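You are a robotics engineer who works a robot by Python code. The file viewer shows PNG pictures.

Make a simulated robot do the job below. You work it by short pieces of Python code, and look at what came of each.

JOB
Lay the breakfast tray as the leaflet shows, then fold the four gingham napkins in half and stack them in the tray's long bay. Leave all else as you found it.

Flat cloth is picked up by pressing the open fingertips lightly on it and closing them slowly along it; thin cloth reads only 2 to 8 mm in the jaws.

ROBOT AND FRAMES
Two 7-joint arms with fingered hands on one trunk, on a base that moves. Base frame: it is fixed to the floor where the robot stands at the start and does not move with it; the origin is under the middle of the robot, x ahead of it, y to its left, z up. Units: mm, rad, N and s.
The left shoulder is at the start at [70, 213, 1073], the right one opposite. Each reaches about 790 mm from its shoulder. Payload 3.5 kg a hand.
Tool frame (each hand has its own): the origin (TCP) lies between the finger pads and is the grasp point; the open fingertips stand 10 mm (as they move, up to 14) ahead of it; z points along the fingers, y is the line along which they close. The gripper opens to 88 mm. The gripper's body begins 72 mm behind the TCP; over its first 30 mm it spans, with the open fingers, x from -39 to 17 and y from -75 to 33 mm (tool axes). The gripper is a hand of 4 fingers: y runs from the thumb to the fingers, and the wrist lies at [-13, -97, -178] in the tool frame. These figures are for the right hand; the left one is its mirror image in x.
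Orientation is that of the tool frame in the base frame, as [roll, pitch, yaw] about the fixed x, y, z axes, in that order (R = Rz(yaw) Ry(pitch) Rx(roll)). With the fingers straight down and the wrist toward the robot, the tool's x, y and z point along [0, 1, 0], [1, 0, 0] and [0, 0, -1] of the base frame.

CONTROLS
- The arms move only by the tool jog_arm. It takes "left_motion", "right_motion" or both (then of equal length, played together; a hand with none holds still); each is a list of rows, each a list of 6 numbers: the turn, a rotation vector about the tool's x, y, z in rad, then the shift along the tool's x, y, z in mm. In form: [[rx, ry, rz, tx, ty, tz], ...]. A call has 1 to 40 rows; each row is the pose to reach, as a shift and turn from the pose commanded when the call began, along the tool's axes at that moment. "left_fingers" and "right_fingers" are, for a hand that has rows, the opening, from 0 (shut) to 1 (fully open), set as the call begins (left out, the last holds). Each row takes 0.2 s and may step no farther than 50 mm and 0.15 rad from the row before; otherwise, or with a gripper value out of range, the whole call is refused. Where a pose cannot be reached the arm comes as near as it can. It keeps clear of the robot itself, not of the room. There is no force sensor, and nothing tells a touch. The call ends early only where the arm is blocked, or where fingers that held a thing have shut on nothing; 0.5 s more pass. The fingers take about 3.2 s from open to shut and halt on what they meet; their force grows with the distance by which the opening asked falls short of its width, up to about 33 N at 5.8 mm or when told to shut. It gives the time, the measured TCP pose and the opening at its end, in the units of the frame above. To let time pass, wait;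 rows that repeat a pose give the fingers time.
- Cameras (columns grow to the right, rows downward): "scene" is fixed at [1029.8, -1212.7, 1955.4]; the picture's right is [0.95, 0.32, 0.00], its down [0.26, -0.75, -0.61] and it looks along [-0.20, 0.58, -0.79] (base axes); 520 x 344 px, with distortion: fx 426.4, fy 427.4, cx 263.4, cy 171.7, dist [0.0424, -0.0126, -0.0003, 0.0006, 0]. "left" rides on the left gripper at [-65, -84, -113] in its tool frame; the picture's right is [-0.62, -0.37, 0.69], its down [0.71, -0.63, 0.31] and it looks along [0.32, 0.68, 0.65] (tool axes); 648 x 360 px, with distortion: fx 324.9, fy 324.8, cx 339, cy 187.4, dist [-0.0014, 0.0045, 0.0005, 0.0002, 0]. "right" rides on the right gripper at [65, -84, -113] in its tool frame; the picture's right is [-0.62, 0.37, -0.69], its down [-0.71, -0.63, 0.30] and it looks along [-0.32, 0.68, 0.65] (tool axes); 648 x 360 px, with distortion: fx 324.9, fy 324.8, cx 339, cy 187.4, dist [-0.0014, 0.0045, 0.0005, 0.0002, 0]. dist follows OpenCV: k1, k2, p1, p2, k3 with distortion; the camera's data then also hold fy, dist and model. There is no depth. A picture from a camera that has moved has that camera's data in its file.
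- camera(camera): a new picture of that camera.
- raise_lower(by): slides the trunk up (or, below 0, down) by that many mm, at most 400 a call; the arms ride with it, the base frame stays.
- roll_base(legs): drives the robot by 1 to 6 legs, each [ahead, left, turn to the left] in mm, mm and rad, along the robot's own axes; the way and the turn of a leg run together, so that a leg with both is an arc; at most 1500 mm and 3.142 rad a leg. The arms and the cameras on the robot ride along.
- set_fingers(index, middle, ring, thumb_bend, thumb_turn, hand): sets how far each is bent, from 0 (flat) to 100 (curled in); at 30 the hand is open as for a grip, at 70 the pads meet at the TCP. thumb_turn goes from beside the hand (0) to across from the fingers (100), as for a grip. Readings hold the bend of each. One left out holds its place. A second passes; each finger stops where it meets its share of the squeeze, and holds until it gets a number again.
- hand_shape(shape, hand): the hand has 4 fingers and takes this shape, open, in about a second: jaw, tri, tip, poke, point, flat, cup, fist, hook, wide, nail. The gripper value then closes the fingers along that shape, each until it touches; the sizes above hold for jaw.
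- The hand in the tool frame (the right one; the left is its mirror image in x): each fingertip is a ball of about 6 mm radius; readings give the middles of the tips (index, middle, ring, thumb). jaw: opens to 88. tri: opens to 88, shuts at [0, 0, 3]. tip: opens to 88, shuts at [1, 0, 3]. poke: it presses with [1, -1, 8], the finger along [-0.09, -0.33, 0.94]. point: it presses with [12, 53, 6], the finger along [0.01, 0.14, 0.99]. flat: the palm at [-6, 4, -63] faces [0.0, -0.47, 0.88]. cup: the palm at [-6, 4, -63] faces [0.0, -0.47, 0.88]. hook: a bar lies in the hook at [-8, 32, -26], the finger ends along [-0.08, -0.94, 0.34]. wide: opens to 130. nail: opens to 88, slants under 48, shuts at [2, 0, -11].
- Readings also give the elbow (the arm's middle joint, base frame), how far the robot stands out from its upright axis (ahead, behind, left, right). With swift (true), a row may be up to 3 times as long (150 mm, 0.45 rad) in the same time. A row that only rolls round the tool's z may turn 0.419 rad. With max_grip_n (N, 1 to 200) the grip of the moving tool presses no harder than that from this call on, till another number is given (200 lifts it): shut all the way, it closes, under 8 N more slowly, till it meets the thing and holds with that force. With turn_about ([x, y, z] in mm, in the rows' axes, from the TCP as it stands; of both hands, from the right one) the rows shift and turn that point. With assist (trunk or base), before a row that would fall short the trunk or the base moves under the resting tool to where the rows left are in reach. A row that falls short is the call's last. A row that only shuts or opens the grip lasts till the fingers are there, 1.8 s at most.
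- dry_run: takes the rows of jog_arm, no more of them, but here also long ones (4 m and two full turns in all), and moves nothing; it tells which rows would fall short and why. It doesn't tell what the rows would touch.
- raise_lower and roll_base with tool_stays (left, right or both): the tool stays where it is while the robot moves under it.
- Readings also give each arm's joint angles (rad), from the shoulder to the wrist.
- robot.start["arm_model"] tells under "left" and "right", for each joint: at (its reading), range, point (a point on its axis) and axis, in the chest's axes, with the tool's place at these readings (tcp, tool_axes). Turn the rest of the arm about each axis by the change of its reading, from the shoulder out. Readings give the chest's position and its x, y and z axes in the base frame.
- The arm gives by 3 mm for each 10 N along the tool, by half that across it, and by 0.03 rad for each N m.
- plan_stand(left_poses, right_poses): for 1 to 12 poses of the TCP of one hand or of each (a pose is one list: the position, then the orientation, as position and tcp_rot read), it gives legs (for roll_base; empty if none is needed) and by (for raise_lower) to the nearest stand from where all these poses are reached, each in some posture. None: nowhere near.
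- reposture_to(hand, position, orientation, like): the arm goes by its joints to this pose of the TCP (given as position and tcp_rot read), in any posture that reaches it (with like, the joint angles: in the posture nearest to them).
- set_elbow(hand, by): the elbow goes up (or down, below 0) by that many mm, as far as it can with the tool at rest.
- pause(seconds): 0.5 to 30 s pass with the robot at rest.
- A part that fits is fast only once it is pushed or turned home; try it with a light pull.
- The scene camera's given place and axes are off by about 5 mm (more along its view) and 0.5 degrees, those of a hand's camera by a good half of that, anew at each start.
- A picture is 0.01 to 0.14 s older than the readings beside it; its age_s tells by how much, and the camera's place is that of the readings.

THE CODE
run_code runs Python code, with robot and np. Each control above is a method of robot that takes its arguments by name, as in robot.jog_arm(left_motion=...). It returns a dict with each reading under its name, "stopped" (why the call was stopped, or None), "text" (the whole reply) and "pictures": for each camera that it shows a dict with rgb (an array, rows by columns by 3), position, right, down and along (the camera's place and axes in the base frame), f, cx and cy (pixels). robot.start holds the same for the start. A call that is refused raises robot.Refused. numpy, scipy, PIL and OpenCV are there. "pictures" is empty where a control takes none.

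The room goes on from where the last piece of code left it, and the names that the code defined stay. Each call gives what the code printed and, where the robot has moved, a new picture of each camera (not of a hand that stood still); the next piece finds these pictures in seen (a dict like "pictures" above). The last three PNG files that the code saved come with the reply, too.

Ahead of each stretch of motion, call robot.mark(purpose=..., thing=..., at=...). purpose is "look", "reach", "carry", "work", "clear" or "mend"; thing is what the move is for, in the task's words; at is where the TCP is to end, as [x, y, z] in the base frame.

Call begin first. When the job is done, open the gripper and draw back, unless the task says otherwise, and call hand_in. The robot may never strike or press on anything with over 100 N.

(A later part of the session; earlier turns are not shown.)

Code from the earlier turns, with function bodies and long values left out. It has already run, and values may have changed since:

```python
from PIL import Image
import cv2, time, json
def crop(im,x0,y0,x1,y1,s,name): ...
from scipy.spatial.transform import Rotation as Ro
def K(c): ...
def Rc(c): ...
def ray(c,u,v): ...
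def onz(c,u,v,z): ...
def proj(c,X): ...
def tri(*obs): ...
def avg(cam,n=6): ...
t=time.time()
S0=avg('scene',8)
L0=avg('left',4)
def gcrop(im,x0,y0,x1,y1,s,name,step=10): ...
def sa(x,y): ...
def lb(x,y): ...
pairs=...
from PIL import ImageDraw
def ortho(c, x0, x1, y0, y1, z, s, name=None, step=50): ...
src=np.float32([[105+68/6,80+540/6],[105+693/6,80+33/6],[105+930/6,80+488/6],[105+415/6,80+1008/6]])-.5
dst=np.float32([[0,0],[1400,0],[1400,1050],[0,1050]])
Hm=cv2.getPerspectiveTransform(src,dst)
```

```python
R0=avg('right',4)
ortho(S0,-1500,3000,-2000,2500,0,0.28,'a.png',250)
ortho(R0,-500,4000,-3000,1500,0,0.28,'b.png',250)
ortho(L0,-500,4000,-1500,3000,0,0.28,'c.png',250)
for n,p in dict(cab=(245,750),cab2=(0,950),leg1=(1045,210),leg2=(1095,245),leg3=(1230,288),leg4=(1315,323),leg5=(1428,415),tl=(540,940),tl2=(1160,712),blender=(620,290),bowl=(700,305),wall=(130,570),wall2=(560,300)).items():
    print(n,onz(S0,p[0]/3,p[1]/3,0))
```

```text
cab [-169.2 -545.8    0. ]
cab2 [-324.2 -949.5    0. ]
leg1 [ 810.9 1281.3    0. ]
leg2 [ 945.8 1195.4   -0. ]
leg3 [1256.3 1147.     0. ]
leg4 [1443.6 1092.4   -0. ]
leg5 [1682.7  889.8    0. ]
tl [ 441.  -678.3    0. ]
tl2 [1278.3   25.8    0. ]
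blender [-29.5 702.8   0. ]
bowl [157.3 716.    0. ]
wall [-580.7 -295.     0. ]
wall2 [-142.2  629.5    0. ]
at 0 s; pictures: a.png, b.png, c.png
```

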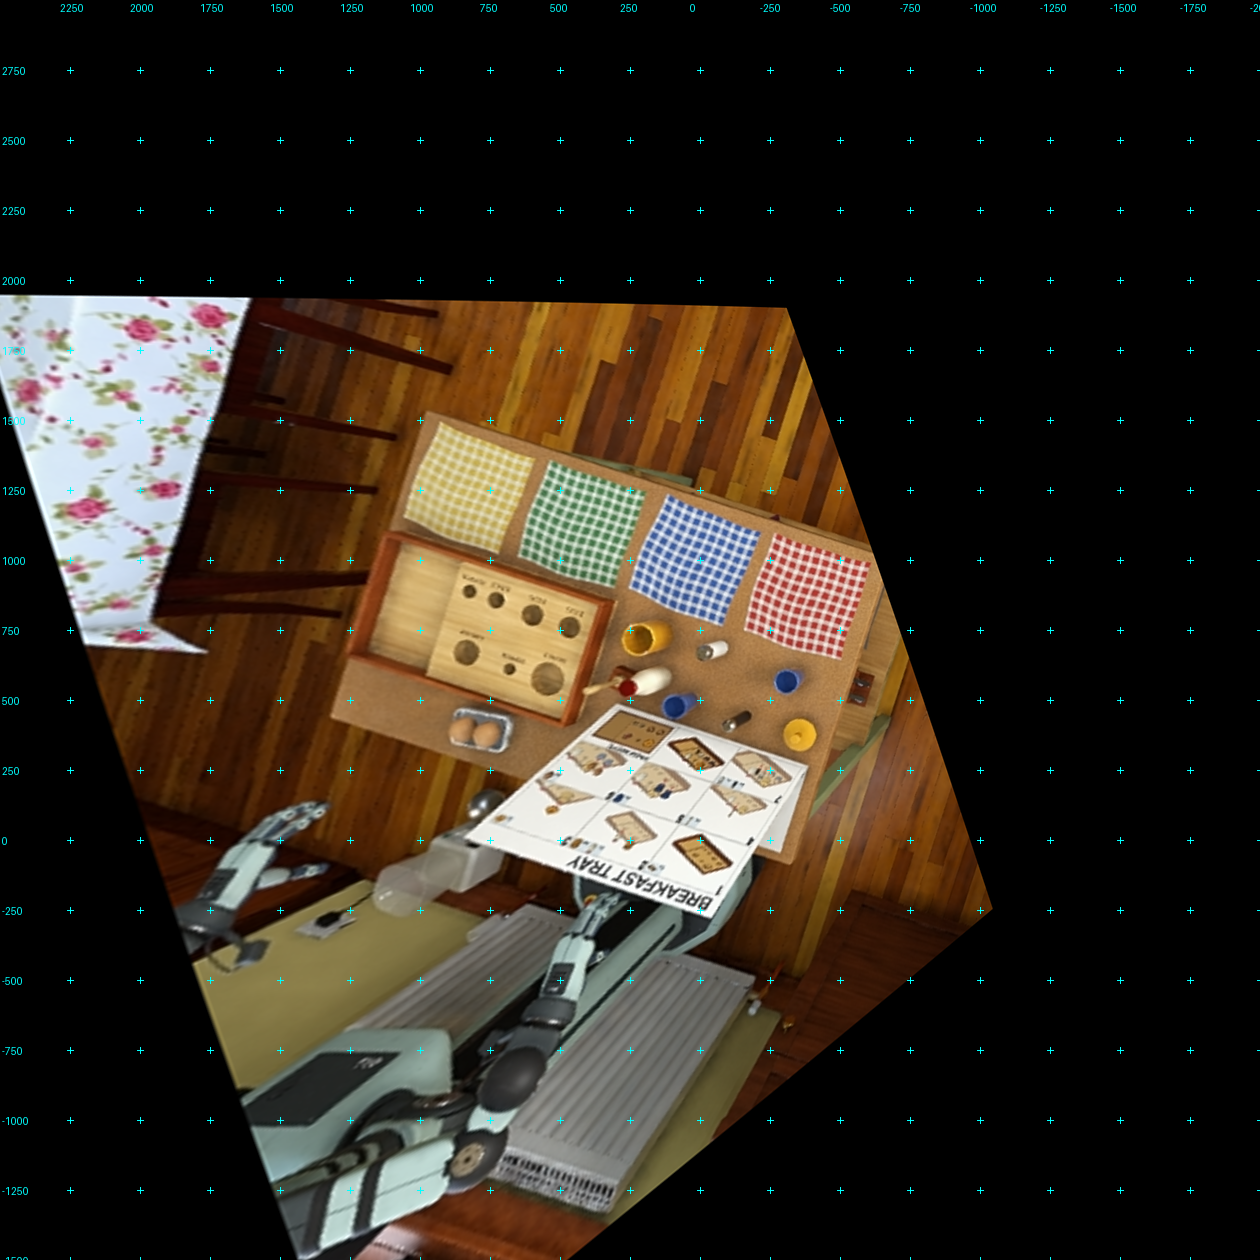

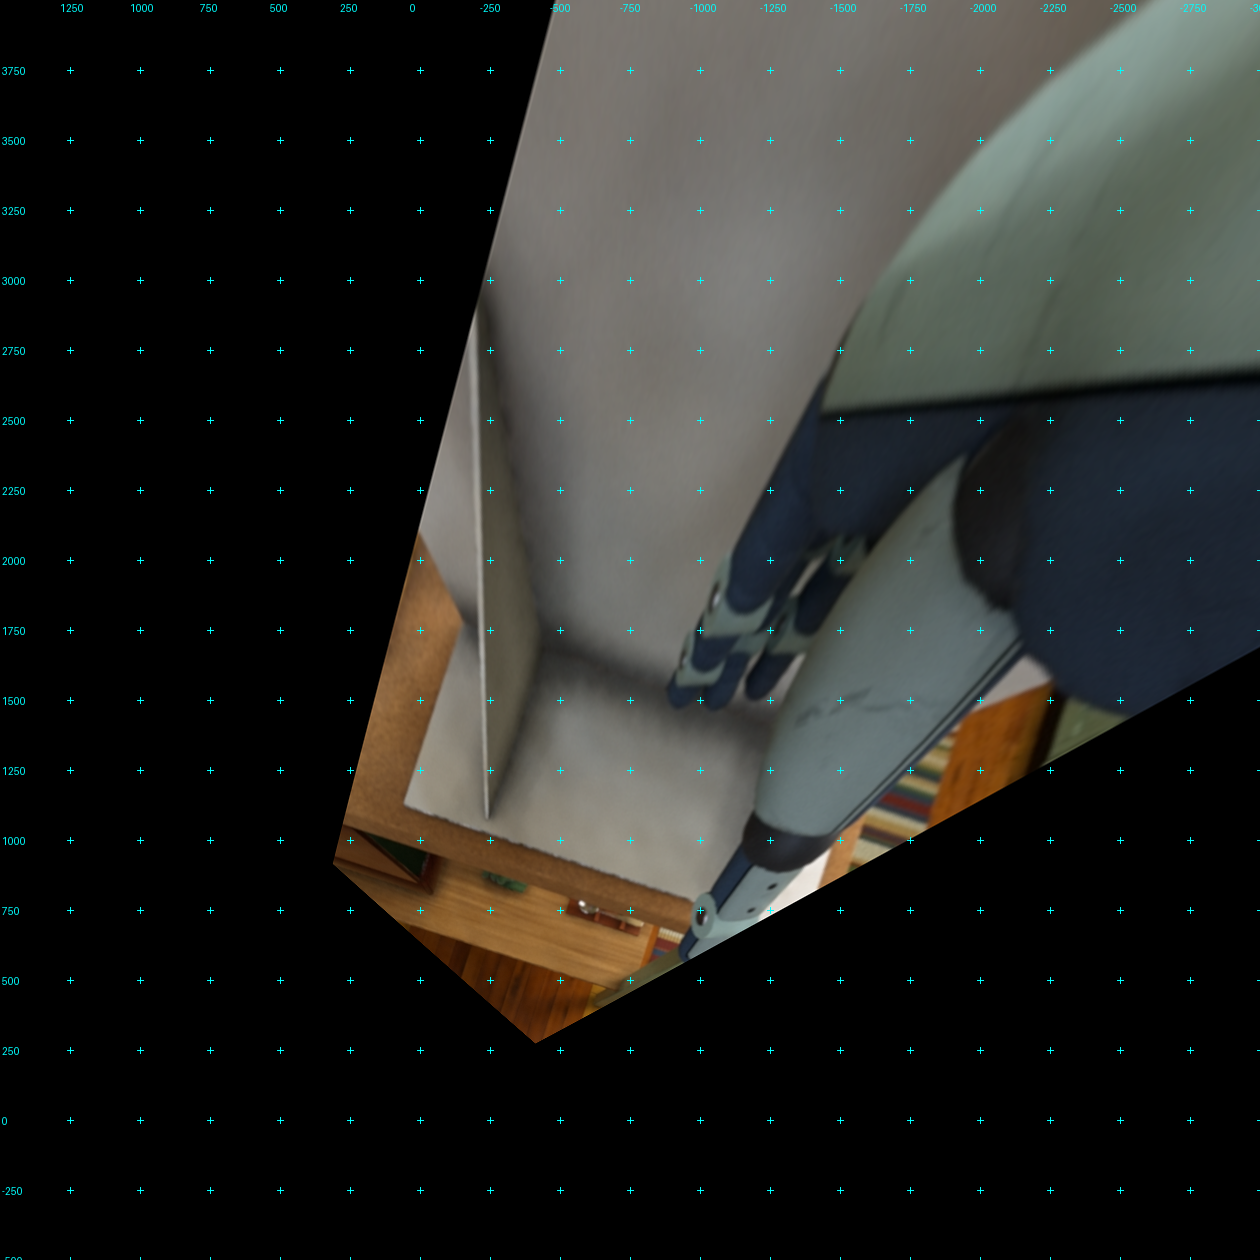

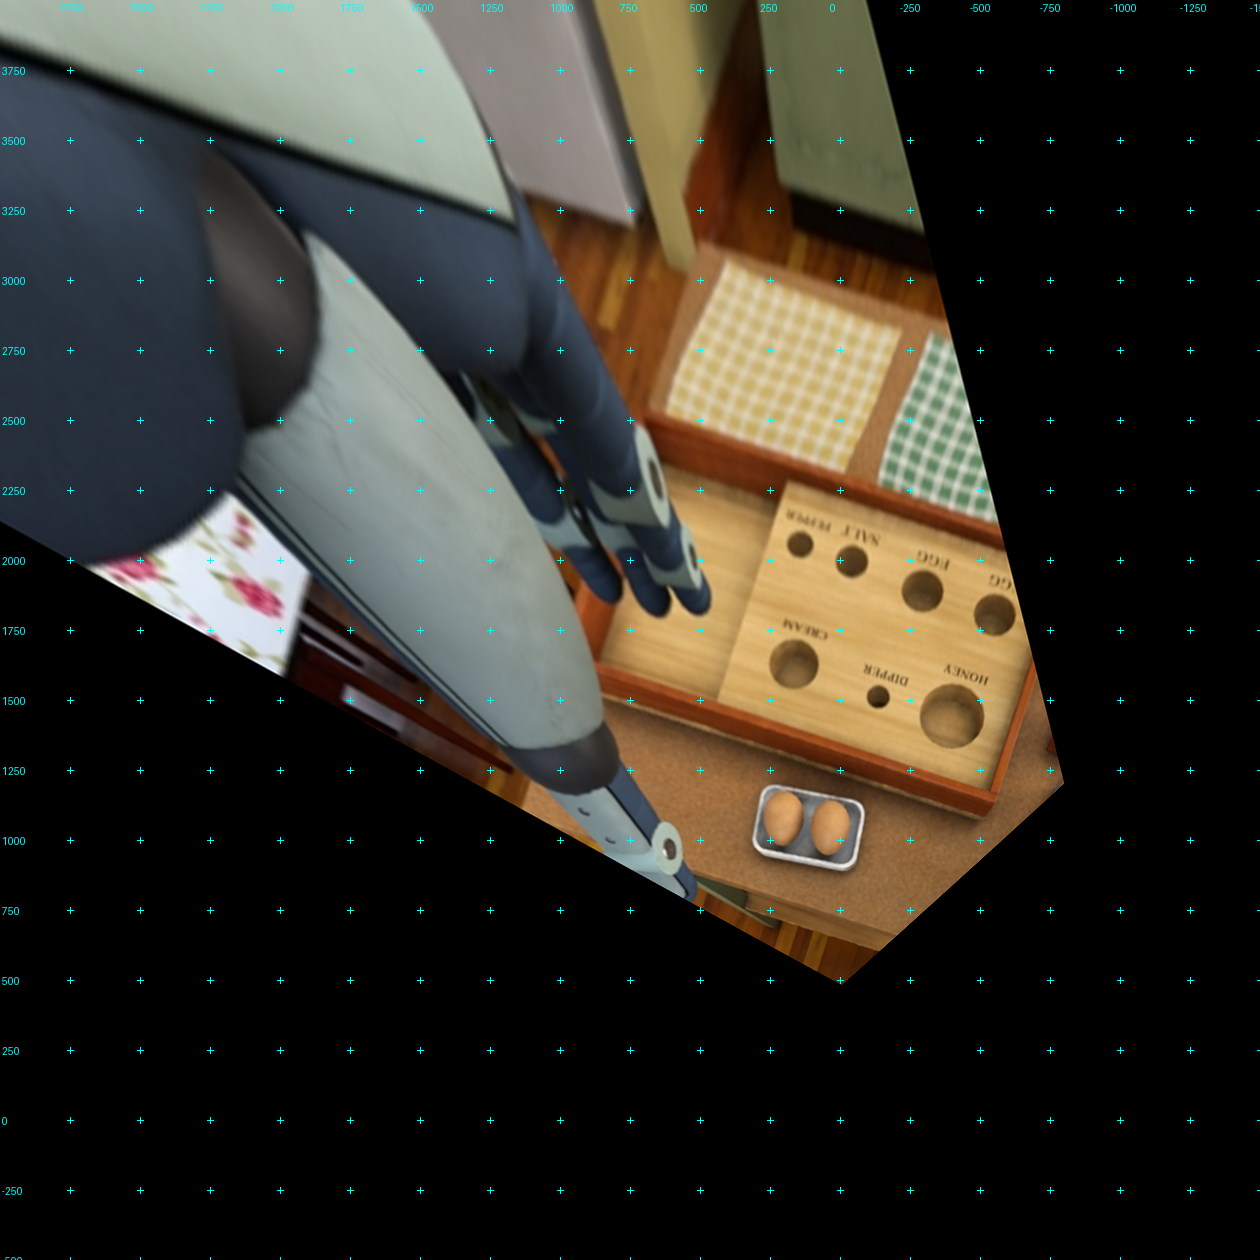

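```python
TH=np.radians(-17.5)
RT=Ro.from_euler('z',TH).as_matrix()   # table->base
def T(p): return RT.T@np.array(p,float)
def B(p): return RT@np.array(p,float)
def onplane(c,u,v,n,d0):
    d=ray(c,u,v);o=c['position'];return o+d*(d0-n@o)/(n@d)
for p in src: pass
bl=T(onz(S0,*src[3],800));br=T(onz(S0,*src[2],800));print(bl,br)
print('top',T(onplane(S0,*src[0],RT[:,1],bl[1])),T(onplane(S0,*src[1],RT[:,1],br[1])))
gcrop(S0['rgb'],180,40,260,120,10,'a.png')
gcrop(S0['rgb'],90,100,200,220,8,'b.png')
gcrop(S0['rgb'],330,0,520,150,6,'c.png')
AM=robot.start['arm_model']
def fk(hand,q,full=False):
    m=AM[hand];R=np.eye(3);t=np.zeros(3);pts=[];axs=[]
    for i in range(7):
        p=R@np.array(m['point'][i])+t;a=R@np.array(m['axis'][i]);a/=np.linalg.norm(a)
        pts.append(p);axs.append(a)
        Ri=cv2.Rodrigues(a*(q[i]-m['at'][i]))[0];R=Ri@R;t=Ri@(t-p)+p
    pos=R@np.array(m['tcp'])+t;Rt=R@np.array(m['tool_axes']).T
    return (pos,Rt,np.array(pts),np.array(axs)) if full else (pos,Rt)
from scipy.optimize import least_squares
def ik(hand,pos,Rt,q0,w=0.5,margin=0.03):
    rg=np.array(AM[hand]['range']);lo=rg[:,0]+margin;hi=rg[:,1]-margin
    q0=np.clip(np.array(q0,float),lo+1e-4,hi-1e-4)
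    def f(q):
        p,R=fk(hand,q);return np.r_[p-pos,200*cv2.Rodrigues(R@Rt.T)[0].ravel(),w*(q-q0)]
    def J(q):
        p,R,pts,axs=fk(hand,q,True);return np.vstack([np.cross(axs,p-pts).T,200*axs.T,w*np.eye(7)])
    s=least_squares(f,q0,J,bounds=(lo,hi),max_nfev=60);return s.x,np.linalg.norm(s.fun[:6])
RD=np.array([[0,1,0],[1,0,0],[0,0,-1.]]).T
def rot(ax,deg): return Ro.from_euler(ax,deg,degrees=True).as_matrix()
for tilt in (0,15,30,45):
  for dz in (-100,-180,-260):
    q=AM['right']['at'];last=None
    for x in range(400,900,10):
        q,e=ik('right',np.array([x,-210,dz]),rot('y',-tilt)@RD,q)
        if e<1:last=x
    print(tilt,dz,last)
```

```text
[ 767.6 -516.7  800. ] [774.2 -93.9 800. ]
top [ 619.4 -516.7 1067. ] [ 622.   -93.9 1063.8]
0 -100 750
0 -180 750
0 -260 750
15 -100 790
15 -180 790
15 -260 780
30 -100 830
30 -180 820
30 -260 810
45 -100 850
45 -180 840
45 -260 810
at 0 s; pictures: a.png, b.png, c.png
```

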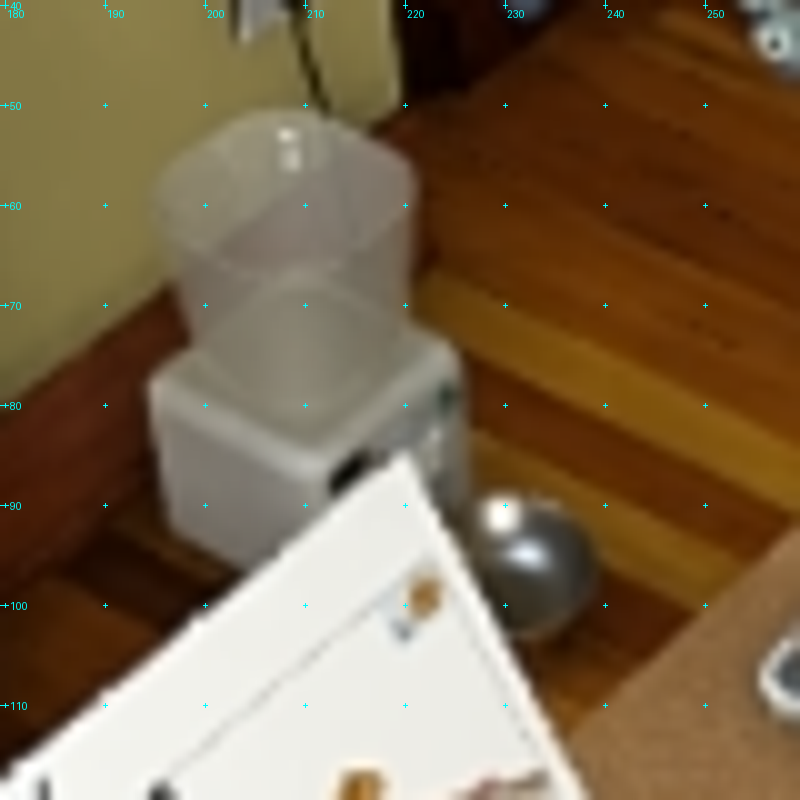

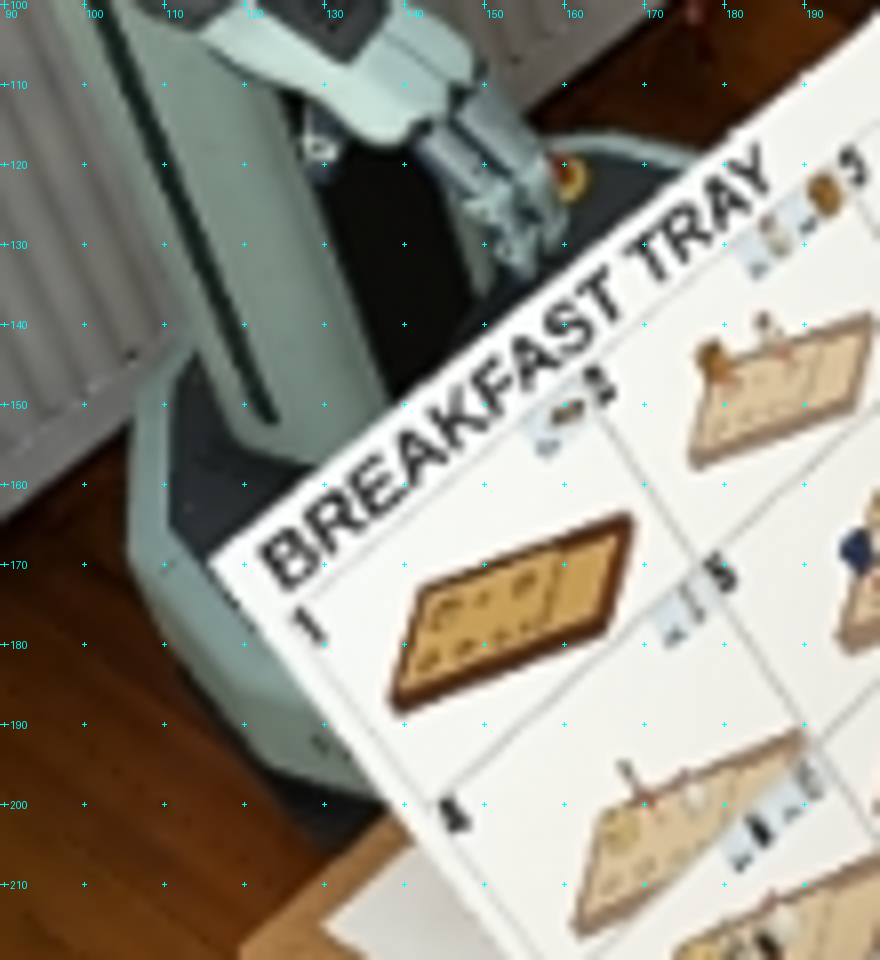

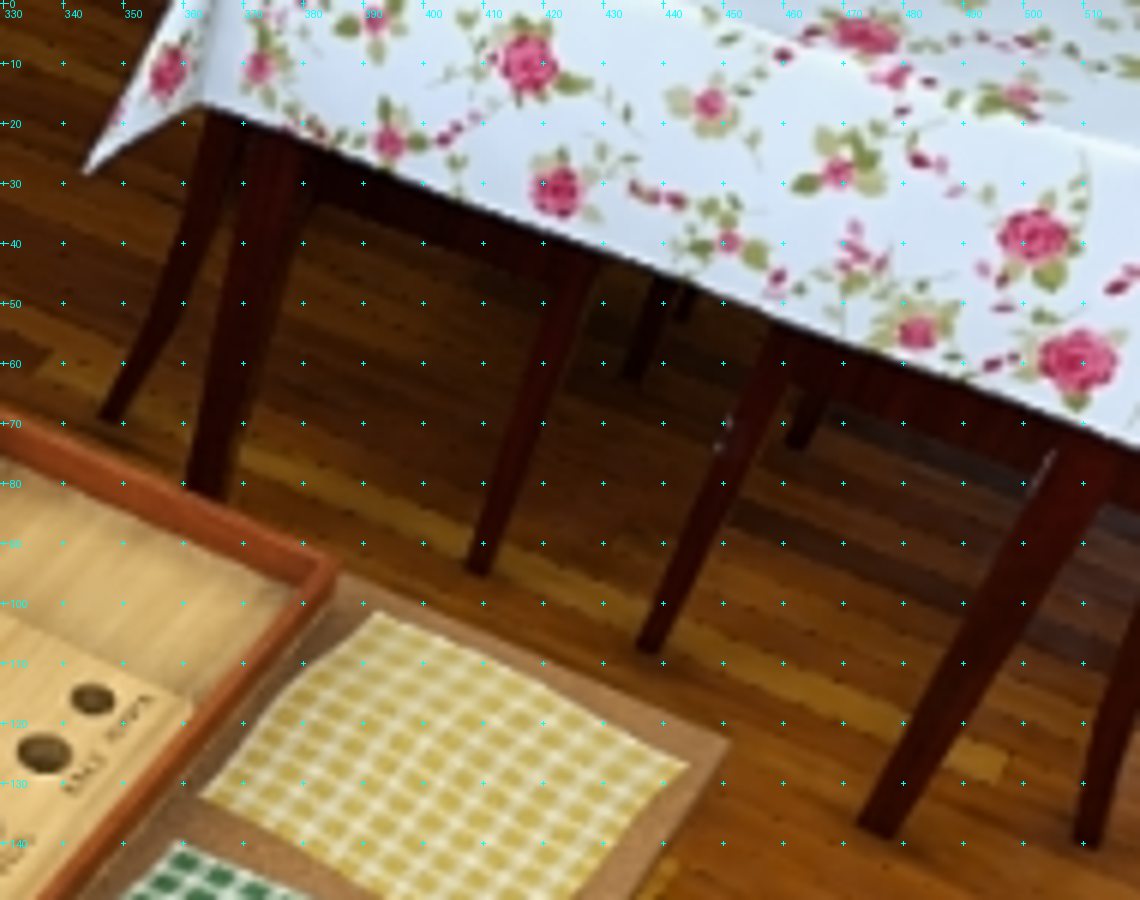

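```python
def overlay(c,box,s,curves,name,pts=()):
    x0,y0,x1,y1=box
    I=Image.fromarray(c['rgb'][y0:y1,x0:x1]).resize(((x1-x0)*s,(y1-y0)*s),Image.BICUBIC);d=ImageDraw.Draw(I)
    cols=[(255,0,0),(0,255,0),(0,255,255),(255,0,255),(255,255,0)]
    for i,cv in enumerate(curves):
        p=(proj(c,cv)+.5-[x0,y0])*s; d.line([tuple(x) for x in p],fill=cols[i%5])
    for q in pts:
        p=((proj(c,q)+.5-[x0,y0])*s)[0]; d.line([p[0]-5,p[1],p[0]+5,p[1]],fill=(255,0,255));d.line([p[0],p[1]-5,p[0],p[1]+5],fill=(255,0,255))
    if name: I.save(name)
    return I
def circ(c,r,n=48):
    t=np.linspace(0,2*np.pi,n+1);return np.array(c,float)+np.c_[r*np.cos(t),r*np.sin(t),0*t]
overlay(S0,(90,90,220,230),7,[circ([0,0,z],260) for z in (30,130,230)],'a.png')
print('bowl',T(onz(S0,231.5,96,30)),'feeder',T(onz(S0,212,101,0)),T(onz(S0,226,91,0)))
print('cloth corner', [T(onz(S0,343,28,z)) for z in (300,400,500)], [T(onz(S0,440,47,z)) for z in (450,550)])
for p in [(346,70),(363,84),(409,95),(437,108),(475,139),(511,141)]: print(T(onz(S0,*p,0)))
```

```text
bowl [-87.4 740.9  30. ] feeder [-183.3  650.7    0. ] [-171.  782.    0.]
cloth corner [array([ 294.1, 1463.8,  300. ]), array([ 357.7, 1324.3,  400. ]), array([ 421.3, 1184.7,  500. ])] [array([ 928.9, 1415.3,  450. ]), array([ 956.7, 1265. ,  550. ])]
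[ 374.8 1456.1    0. ]
[ 543.1 1395.     0. ]
[ 843.7 1476.9    0. ]
[1042.6 1468.     0. ]
[1334.4 1345.7    0. ]
[1512.8 1456.    -0. ]
at 0 s; pictures: a.png
```

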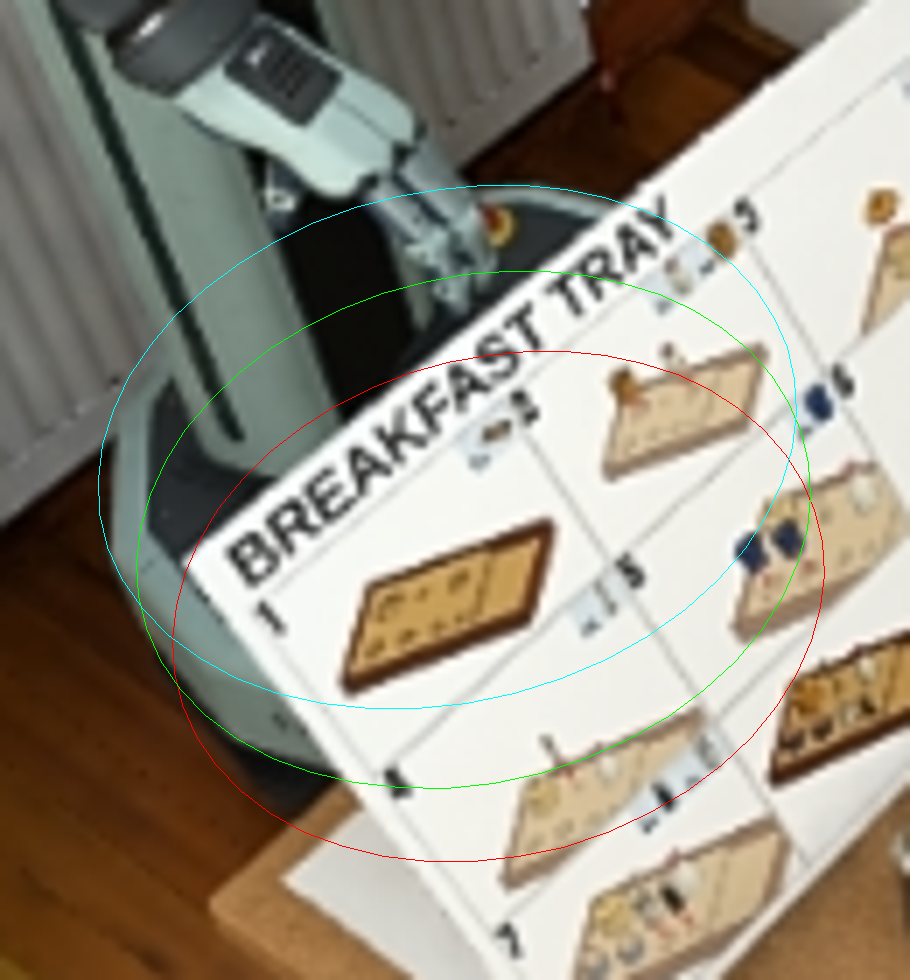

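```python
ST=dict(robot.start)
def upd(r):
    for k,v in r.items():
        if k not in('pictures','text'): ST[k]=v
    if r.get('stopped'): print('STOPPED:',r['stopped'])
    return r
def basepose():
    x,y,h=ST['robot x, y, heading'];p=T([x,y,0]);return np.array([p[0],p[1],np.degrees(h-TH)])
def legs_to(wps,start=None):
    cur=basepose() if start is None else np.array(start,float);out=[]
    for w in wps:
        h=np.radians(cur[2]);dh=(np.radians(w[2])-h+np.pi)%(2*np.pi)-np.pi
        d=np.array(w[:2])-cur[:2];hm=h+dh/2
        k=1 if abs(dh)<1e-6 else (dh/2)/np.sin(dh/2)
        out.append([float(k*(np.cos(hm)*d[0]+np.sin(hm)*d[1])),float(k*(-np.sin(hm)*d[0]+np.cos(hm)*d[1])),float(dh)]);cur=np.array(w,float)
    return out
def simlegs(legs,n=6):
    cur=basepose();cur[2]=np.radians(cur[2]);out=[]
    for l in legs:
        for i in range(n*10):
            h=cur[2]+l[2]/n/20
            cur=cur+np.array([np.cos(h)*l[0]-np.sin(h)*l[1],np.sin(h)*l[0]+np.cos(h)*l[1],l[2]])/n/10
            if i%10==9: out.append([cur[0],cur[1],np.degrees(cur[2])])
    return np.array(out)
def pose(h):
    return T(ST[h+'_position']),RT.T@Ro.from_euler('xyz',ST[h+'_tcp_rot']).as_matrix()
def mark(purpose,thing,at): robot.mark(purpose=purpose,thing=thing,at=[float(x) for x in B(at)])
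wps=[(150,330,-5),(310,600,-30),(560,810,-60),(900,850,-90)]
L=legs_to(wps);print(L)
for s in simlegs(L,4):
    h=np.radians(s[2]);Rm=np.array([[np.cos(h),-np.sin(h)],[np.sin(h),np.cos(h)]])
    print(s,'Rhand',s[:2]+Rm@[376,-445],'Lhand',s[:2]+Rm@[561,-42],'bowl %.0f leg %.0f'%(np.hypot(*(s[:2]-[-87,741]))-55-260,np.hypot(max(590-s[0],0),max(s[1]-450,0))-260))
mark('reach','honey pot (drive round to the front of the table)',[931,-127,1000])
r=upd(robot.roll_base(legs=L[:1]));print(r['text']);print(basepose())
```

```text
[[188.83638395889508, 313.8763127177496, -0.39669908169872414], [71.97373836892896, 308.05441279040116, -0.43633231299858233], [28.609969154308185, 329.0146452745438, -0.5235987755982987], [49.929847185436664, 342.66850517529616, -0.5235987755982991]]
[23.6 87.2 12. ] Rhand [ 484.2 -269.5] Lhand [581.  163.2] bowl 348 leg 306
[ 57.6 172.2   6.4] Rhand [ 480.6 -228.4] Lhand [619.8 192.7] bowl 272 leg 272
[ 99.9 253.4   0.7] Rhand [ 481.2 -187.1] Lhand [661.3 218.1] bowl 207 leg 230
[150. 330.  -5.] Rhand [ 485.8 -146.1] Lhand [705.2 239.3] bowl 159 leg 180
[178.7 403.7 -11.2] Rhand [ 460.6 -106.1] Lhand [720.7 253. ] bowl 114 leg 151
[215.2 473.8 -17.5] Rhand [440.  -63.7] Lhand [737.6 265. ] bowl 88 leg 116
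[259.2 539.5 -23.7] Rhand [424.1 -19.3] Lhand [755.7 275.1] bowl 86 leg 83
[310. 600. -30.] Rhand [413.1  26.6] Lhand [774.8 283.1] bowl 106 leg 58
[361.6 664.4 -37.5] Rhand [389.   82.4] Lhand [781.1 289.5] bowl 140 leg 53
[421.2 721.5 -45. ] Rhand [372.4 140.9] Lhand [788.2 295.1] bowl 194 leg 60
[487.7 770.3 -52.5] Rhand [363.5 201.1] Lhand [795.9 299.6] bowl 260 leg 76
[560. 810. -60.] Rhand [362.6 261.9] Lhand [804.1 303.2] bowl 336 leg 101
[642.3 836.7 -67.5] Rhand [375.1 319. ] Lhand [818.2 302.3] bowl 421 leg 127
[727.4 852.4 -75. ] Rhand [394.9 374. ] Lhand [832.  299.6] bowl 507 leg 142
[813.8 856.9 -82.5] Rhand [421.7 426. ] Lhand [845.4 295.2] bowl 593 leg 147
[900. 850. -90.] Rhand [455. 474.] Lhand [858. 289.] bowl 678 leg 140
time: 3.0
left_position: [745.6, 14.2, 1068.3]
left_tcp_rot: [-3.141, -0.009, 1.175]
left_opening: 87.7
left_shape: jaw
left_bend: [30.0, 30.0, 30.0, 30.0, 97.0]
left_fingertips: [[-5.2, 49.6, 1.9], [9.1, 50.1, 2.9], [22.8, 49.8, 0.1], [-0.3, -50.8, 0.4]]
left_joint angles: [2.485, -0.162, 0.948, 1.222, 1.019, -0.464, -0.145]
left_elbow: [537.0, 300.0, 1290.9]
right_position: [420.2, -286.9, 998.3]
right_tcp_rot: [3.14, -0.01, 1.178]
right_opening: 87.7
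right_shape: jaw
right_bend: [30.0, 30.0, 30.0, 30.0, 97.0]
right_fingertips: [[5.3, 49.1, 1.5], [-9.0, 49.7, 2.9], [-23.2, 50.7, -0.4], [-0.4, -49.6, 0.3]]
right_joint angles: [2.653, 0.038, -1.304, 2.077, -1.124, -0.248, -0.538]
right_elbow: [344.9, -47.0, 1328.9]
trunk travel left (down, up): [-637.0, 203.0]
robot x, y, heading: [240.6, 266.0, -0.396]
stands out: [620.0, 260.0, 270.0, 510.0]
chest position: [245.8, 265.7, 1073.2]
chest axes: [[0.9234, -0.3837, -0.0026], [0.3837, 0.9234, 0.0016], [0.0018, -0.0025, 1.0]]
[149.5 326.   -5.2]
at 3 s; pictures: scene, right, left
```

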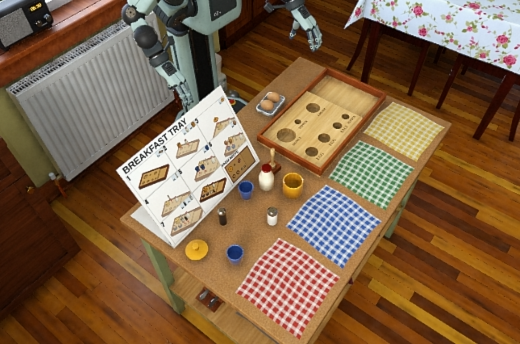

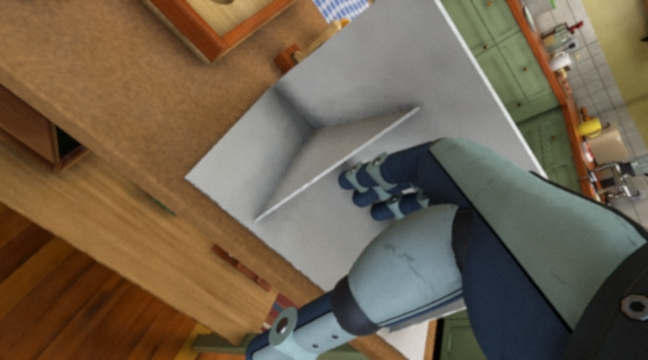

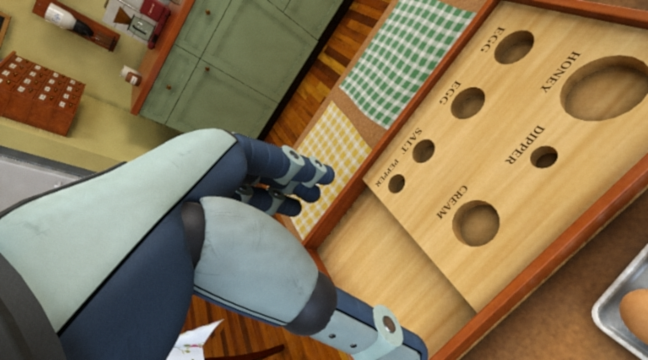

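```python
V={'S0':S0,'L0':L0,'R0':R0}
V['L1']=avg('left',3);V['R1']=avg('right',3)
L=legs_to([(298,603,-30),(555,825,-60),(900,860,-90)])
r=upd(robot.roll_base(legs=L));print(r['time'],basepose())
V['L2']=avg('left',3);V['R2']=avg('right',3)
```

```text
9.0 [898.2 864.9 -89.8]
at 9 s; pictures: scene, right, left
```

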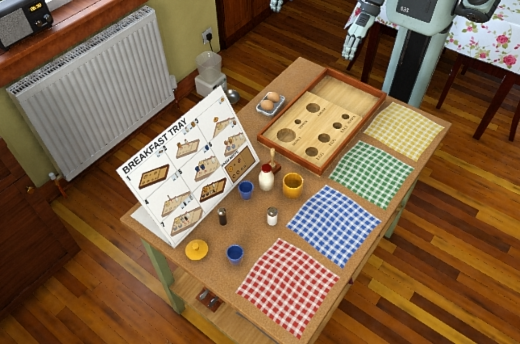

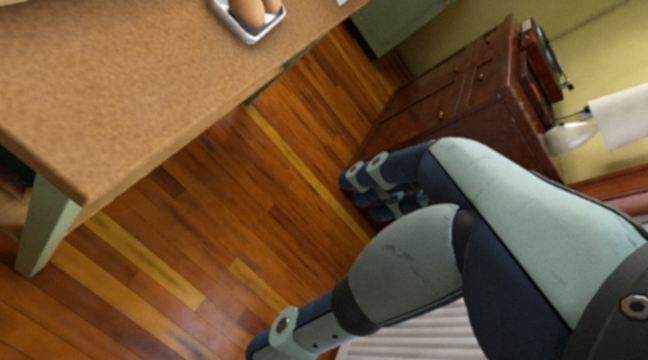

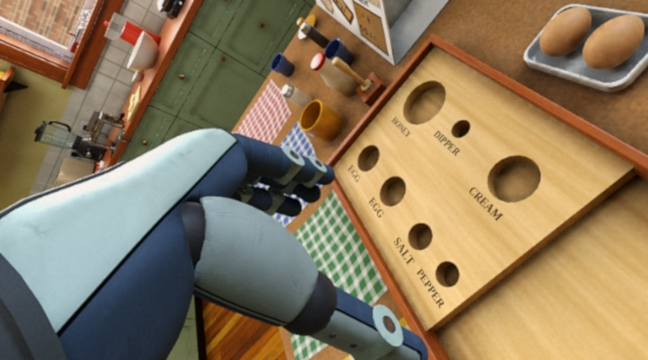

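```python
def chest(bp,z=1073.3):
    return np.array([bp[0],bp[1],z]),rot('z',bp[2])
def ikT(h,p,R,bp,q0=None,z=1073.3,**k):
    o,Rb=chest(bp,z);return ik(h,Rb.T@(np.array(p,float)-o),Rb.T@R,ST[h+'_joint angles'] if q0 is None else q0,**k)
def DOWN(phi): return rot('z',phi)@RD
def marg(h,q):
    rg=np.array(AM[h]['range']);m=np.minimum(q-rg[:,0],rg[:,1]-q);return '%.2f@j%d'%(m.min(),m.argmin()+1)
tg={'pot':(931,-127,845),'cream':(845,-159,875),'lid':(823,-483,820),'dipper':(826,-92,900),'cup1':(823,-234,835),'cup2':(935,-440,835),'salt':(949,-268,850),'pepper':(824,-359,855),
'Hh':(790,42,860),'Hc':(792,220,890),'Hd':(786,124,910),'He1':(906,31,850),'He2':(907,112,850),'Hs':(914,193,860),'Hp':(915,251,860)}
bp=(1515,-230,-135)
phis=[110,130,150,170,190,210,230]
print(phis)
for k,p in tg.items():
    s=k.ljust(7)
    for ph in phis:
        q,e=ikT('right',p,DOWN(ph),bp);s+=('  %s'%marg('right',q) if e<1 else '  --%4.0f '%e)
    print(s)
```

```text
[110, 130, 150, 170, 190, 210, 230]
pot      0.16@j2  0.12@j2  0.19@j2  0.22@j4  0.26@j4  0.35@j4  0.36@j5
cream    0.34@j2  0.28@j2  0.30@j2  0.40@j2  0.55@j2  0.59@j5  0.42@j5
lid      --  31   --   7   0.20@j2  0.16@j2  0.19@j2  0.29@j2  0.42@j2
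dipper   0.47@j2  0.44@j2  0.48@j2  0.59@j2  0.59@j1  0.54@j1  0.39@j5
cup1     0.37@j2  0.28@j2  0.27@j2  0.34@j2  0.47@j2  0.62@j2  0.51@j5
cup2     0.06@j2  0.03@j2  0.03@j2  0.03@j2  0.03@j2  0.03@j2  0.11@j2
salt     0.03@j2  0.03@j2  0.03@j2  0.03@j2  0.03@j2  0.26@j2  0.38@j4
pepper   0.31@j2  0.21@j2  0.15@j2  0.16@j2  0.24@j2  0.37@j2  0.52@j2
Hh       0.86@j1  0.78@j1  0.69@j1  0.59@j1  0.51@j1  0.43@j1  0.27@j1
Hc       0.67@j1  0.49@j1  0.31@j1  0.08@j1  --  11   --  40   --  34 
Hd       0.71@j1  0.61@j1  0.49@j1  0.36@j1  0.21@j1  0.03@j1  0.03@j1
He1      0.56@j4  0.47@j4  0.44@j4  0.48@j4  0.45@j1  0.38@j1  0.28@j5
He2      0.66@j4  0.59@j4  0.52@j1  0.40@j1  0.29@j1  0.20@j1  0.07@j1
Hs       0.59@j1  0.47@j1  0.33@j1  0.19@j1  0.03@j1  0.03@j1  --  25 
Hp       0.47@j1  0.33@j1  0.17@j1  0.03@j1  0.03@j1  --  26   --  53
at 9 s; pictures: none, as the robot has not moved
```

```python
L=legs_to([(1330,850,-115),(1600,520,-135),(1520,-230,-135)])
for s in simlegs(L,4): print(s,'%.0f'%(np.hypot(max(s[0]-1242,0),max(s[1]-478,0))-260))
r=upd(robot.roll_base(legs=L));print(r['time'],basepose(),pose('right'),pose('left'))
V['L3']=avg('left',3);V['R3']=avg('right',4)
Image.fromarray(V['R3']['rgb']).resize((1620,900),Image.BICUBIC).save('a.png')
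```

```text
[1006.1  879.1  -96.1] 141
[1114.9  881.3 -102.4] 143
[1223.3  871.6 -108.7] 134
[1330.  850. -115.] 122
[1408.1  776.7 -120. ] 82
[1479.4  696.8 -125. ] 63
[1543.6  611.  -130. ] 70
[1600.  520. -135.] 100
[1580.   332.5 -135. ] 78
[1560.  145. -135.] 58
[1540.   -42.5 -135. ] 38
[1520. -230. -135.] 18
18.0 [1523.6 -220.5 -134.3] (array([ 942.9, -178.2,  998.6]), array([[ 0.7, -0.7,  0. ],
       [-0.7, -0.7, -0. ],
       [ 0. ,  0. , -1. ]])) (array([1099.4, -593.1, 1068.2]), array([[ 0.7, -0.7,  0. ],
       [-0.7, -0.7, -0. ],
       [ 0. , -0. , -1. ]]))
at 18 s; pictures: scene, right, left, a.png
```

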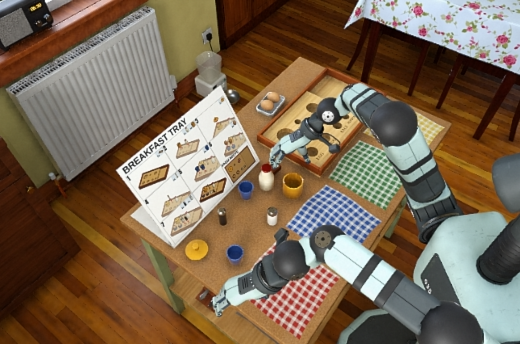

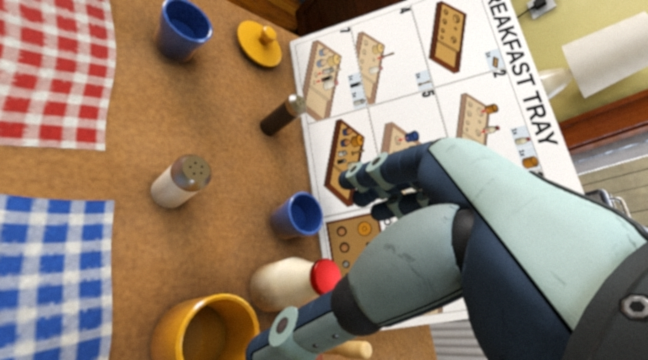

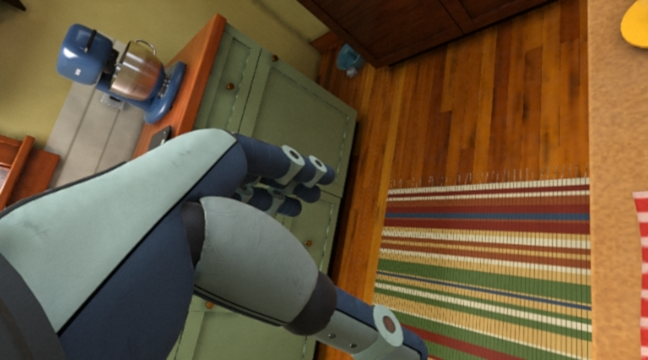

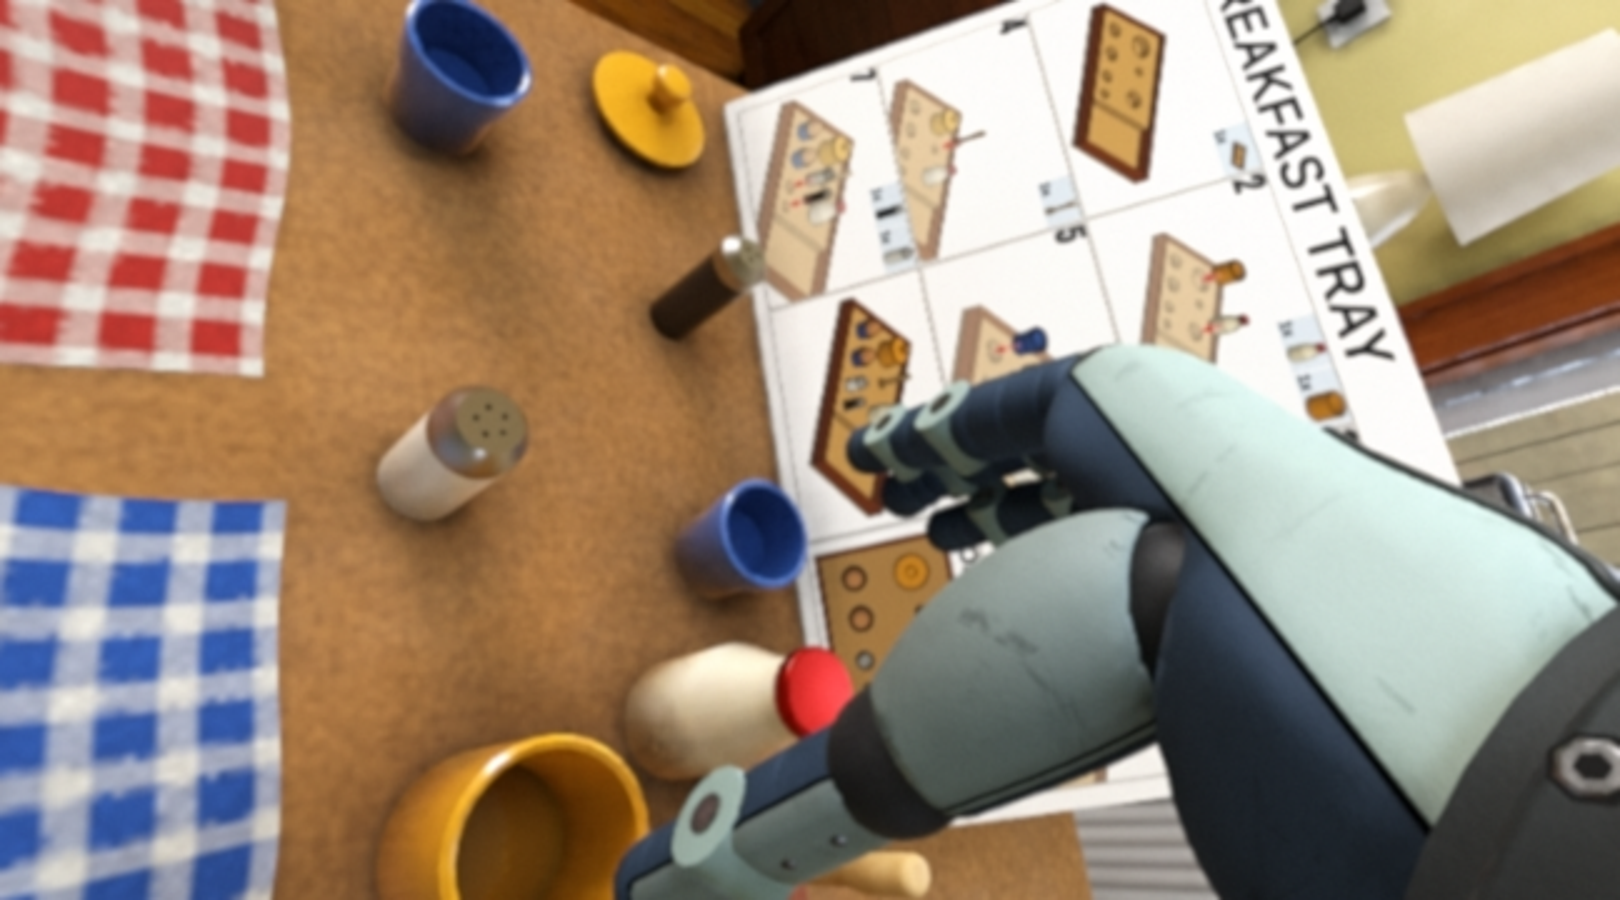

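```python
def toT(c):
    if c.get('T'): return c
    d=dict(c)
    for k in('position','right','down','along'): d[k]=T(c[k])
    d['T']=True;return d
for k in V: V[k]=toT(V[k])
def shot(cam,name,n=3):
    c=toT(avg(cam,n))
    if cam!='scene': c['tool']=pose(cam)
    c['base']=basepose();V[name]=c;return c
V['R3']['tool']=pose('right')
def s2(x,y): return (175+x/8-.5,140+y/8-.5)
def r2(x,y): return (x/2.5-.5,y/2.5-.5)
pp={'salt':((779,567),(493,421)),'pepper':((375,565),(745,256)),'cream':((731,218),(820,692)),'cup1':((567,376),(763,534)),'cup2':((480,900),(468,50)),'lidknob':((161,846),(674,80)),'lid':((174,877),(649,110)),'pot':((945,325),(550,850)),'dipper':((781,75),(915,874)),'bluecorner':((886,690),(287,502)),'redcorner':((831,783),(262,377))}
for k,(a,b) in pp.items():
    X,e=tri((V['S0'],*s2(*a)),(V['R3'],*r2(*b))); print(k,X,np.array(e))
for k,(a,b) in pairs.items():
    X,e=tri((V['S0'],*sa(*a)),(V['L0'],*lb(*b))); print(k,X,np.array(e))
Image.fromarray(V['R3']['rgb'][0:290,280:560]).rotate(105,expand=True,resample=Image.BICUBIC).resize((1400,1400),Image.BICUBIC).save('a.png')
gcrop(V['L2']['rgb'],260,0,648,320,4,'b.png',20)
```

```text
salt [ 947.6 -267.6  864.6] [4.1 4.1]
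pepper [ 828.7 -359.7  868.8] [1.6 1.6]
cream [ 853.9 -165.9  899.7] [0.4 0.4]
cup1 [ 823.8 -236.   847. ] [0.7 0.7]
cup2 [ 937.8 -436.1  844.8] [2.8 2.8]
lidknob [ 826.7 -484.2  834.1] [2.1 2.1]
lid [ 827.5 -482.9  809.6] [2.5 2.5]
pot [ 937.1 -136.4  865. ] [1.6 1.6]
dipper [ 832.3 -102.1  909.2] [1.3 1.3]
bluecorner [ 991.4 -256.8  802.3] [4.4 4.4]
redcorner [ 997.7 -302.   800.2] [3.8 3.8]
honey [790.2  43.  825.2] [0.3 0.3]
dipper [786.  124.8 825.5] [1. 1.]
cream [792.  220.8 825.1] [1.7 1.7]
pepper [914.6 251.6 826.9] [2.2 2.2]
salt [914.3 193.9 826.6] [1.9 1.9]
egg2 [907.1 112.5 826.3] [1.6 1.6]
egg1 [906.5  31.3 826.6] [1.3 1.3]
eggA [639.4 134.2 818.4] [0.6 0.6]
eggB [633.8 185.3 819.1] [1. 1.]
tray_corner_top [711.3 -26.6 835.9] [0.1 0.1]
tray_corner_bot [710.7 -25.2 800.8] [0.8 0.8]
insert_corner [968.1 281.9 832. ] [1.5 1.5]
yellow_c [1063.1  357.7  889.7] [3.2 3.2]
at 18 s; pictures: a.png, b.png
```

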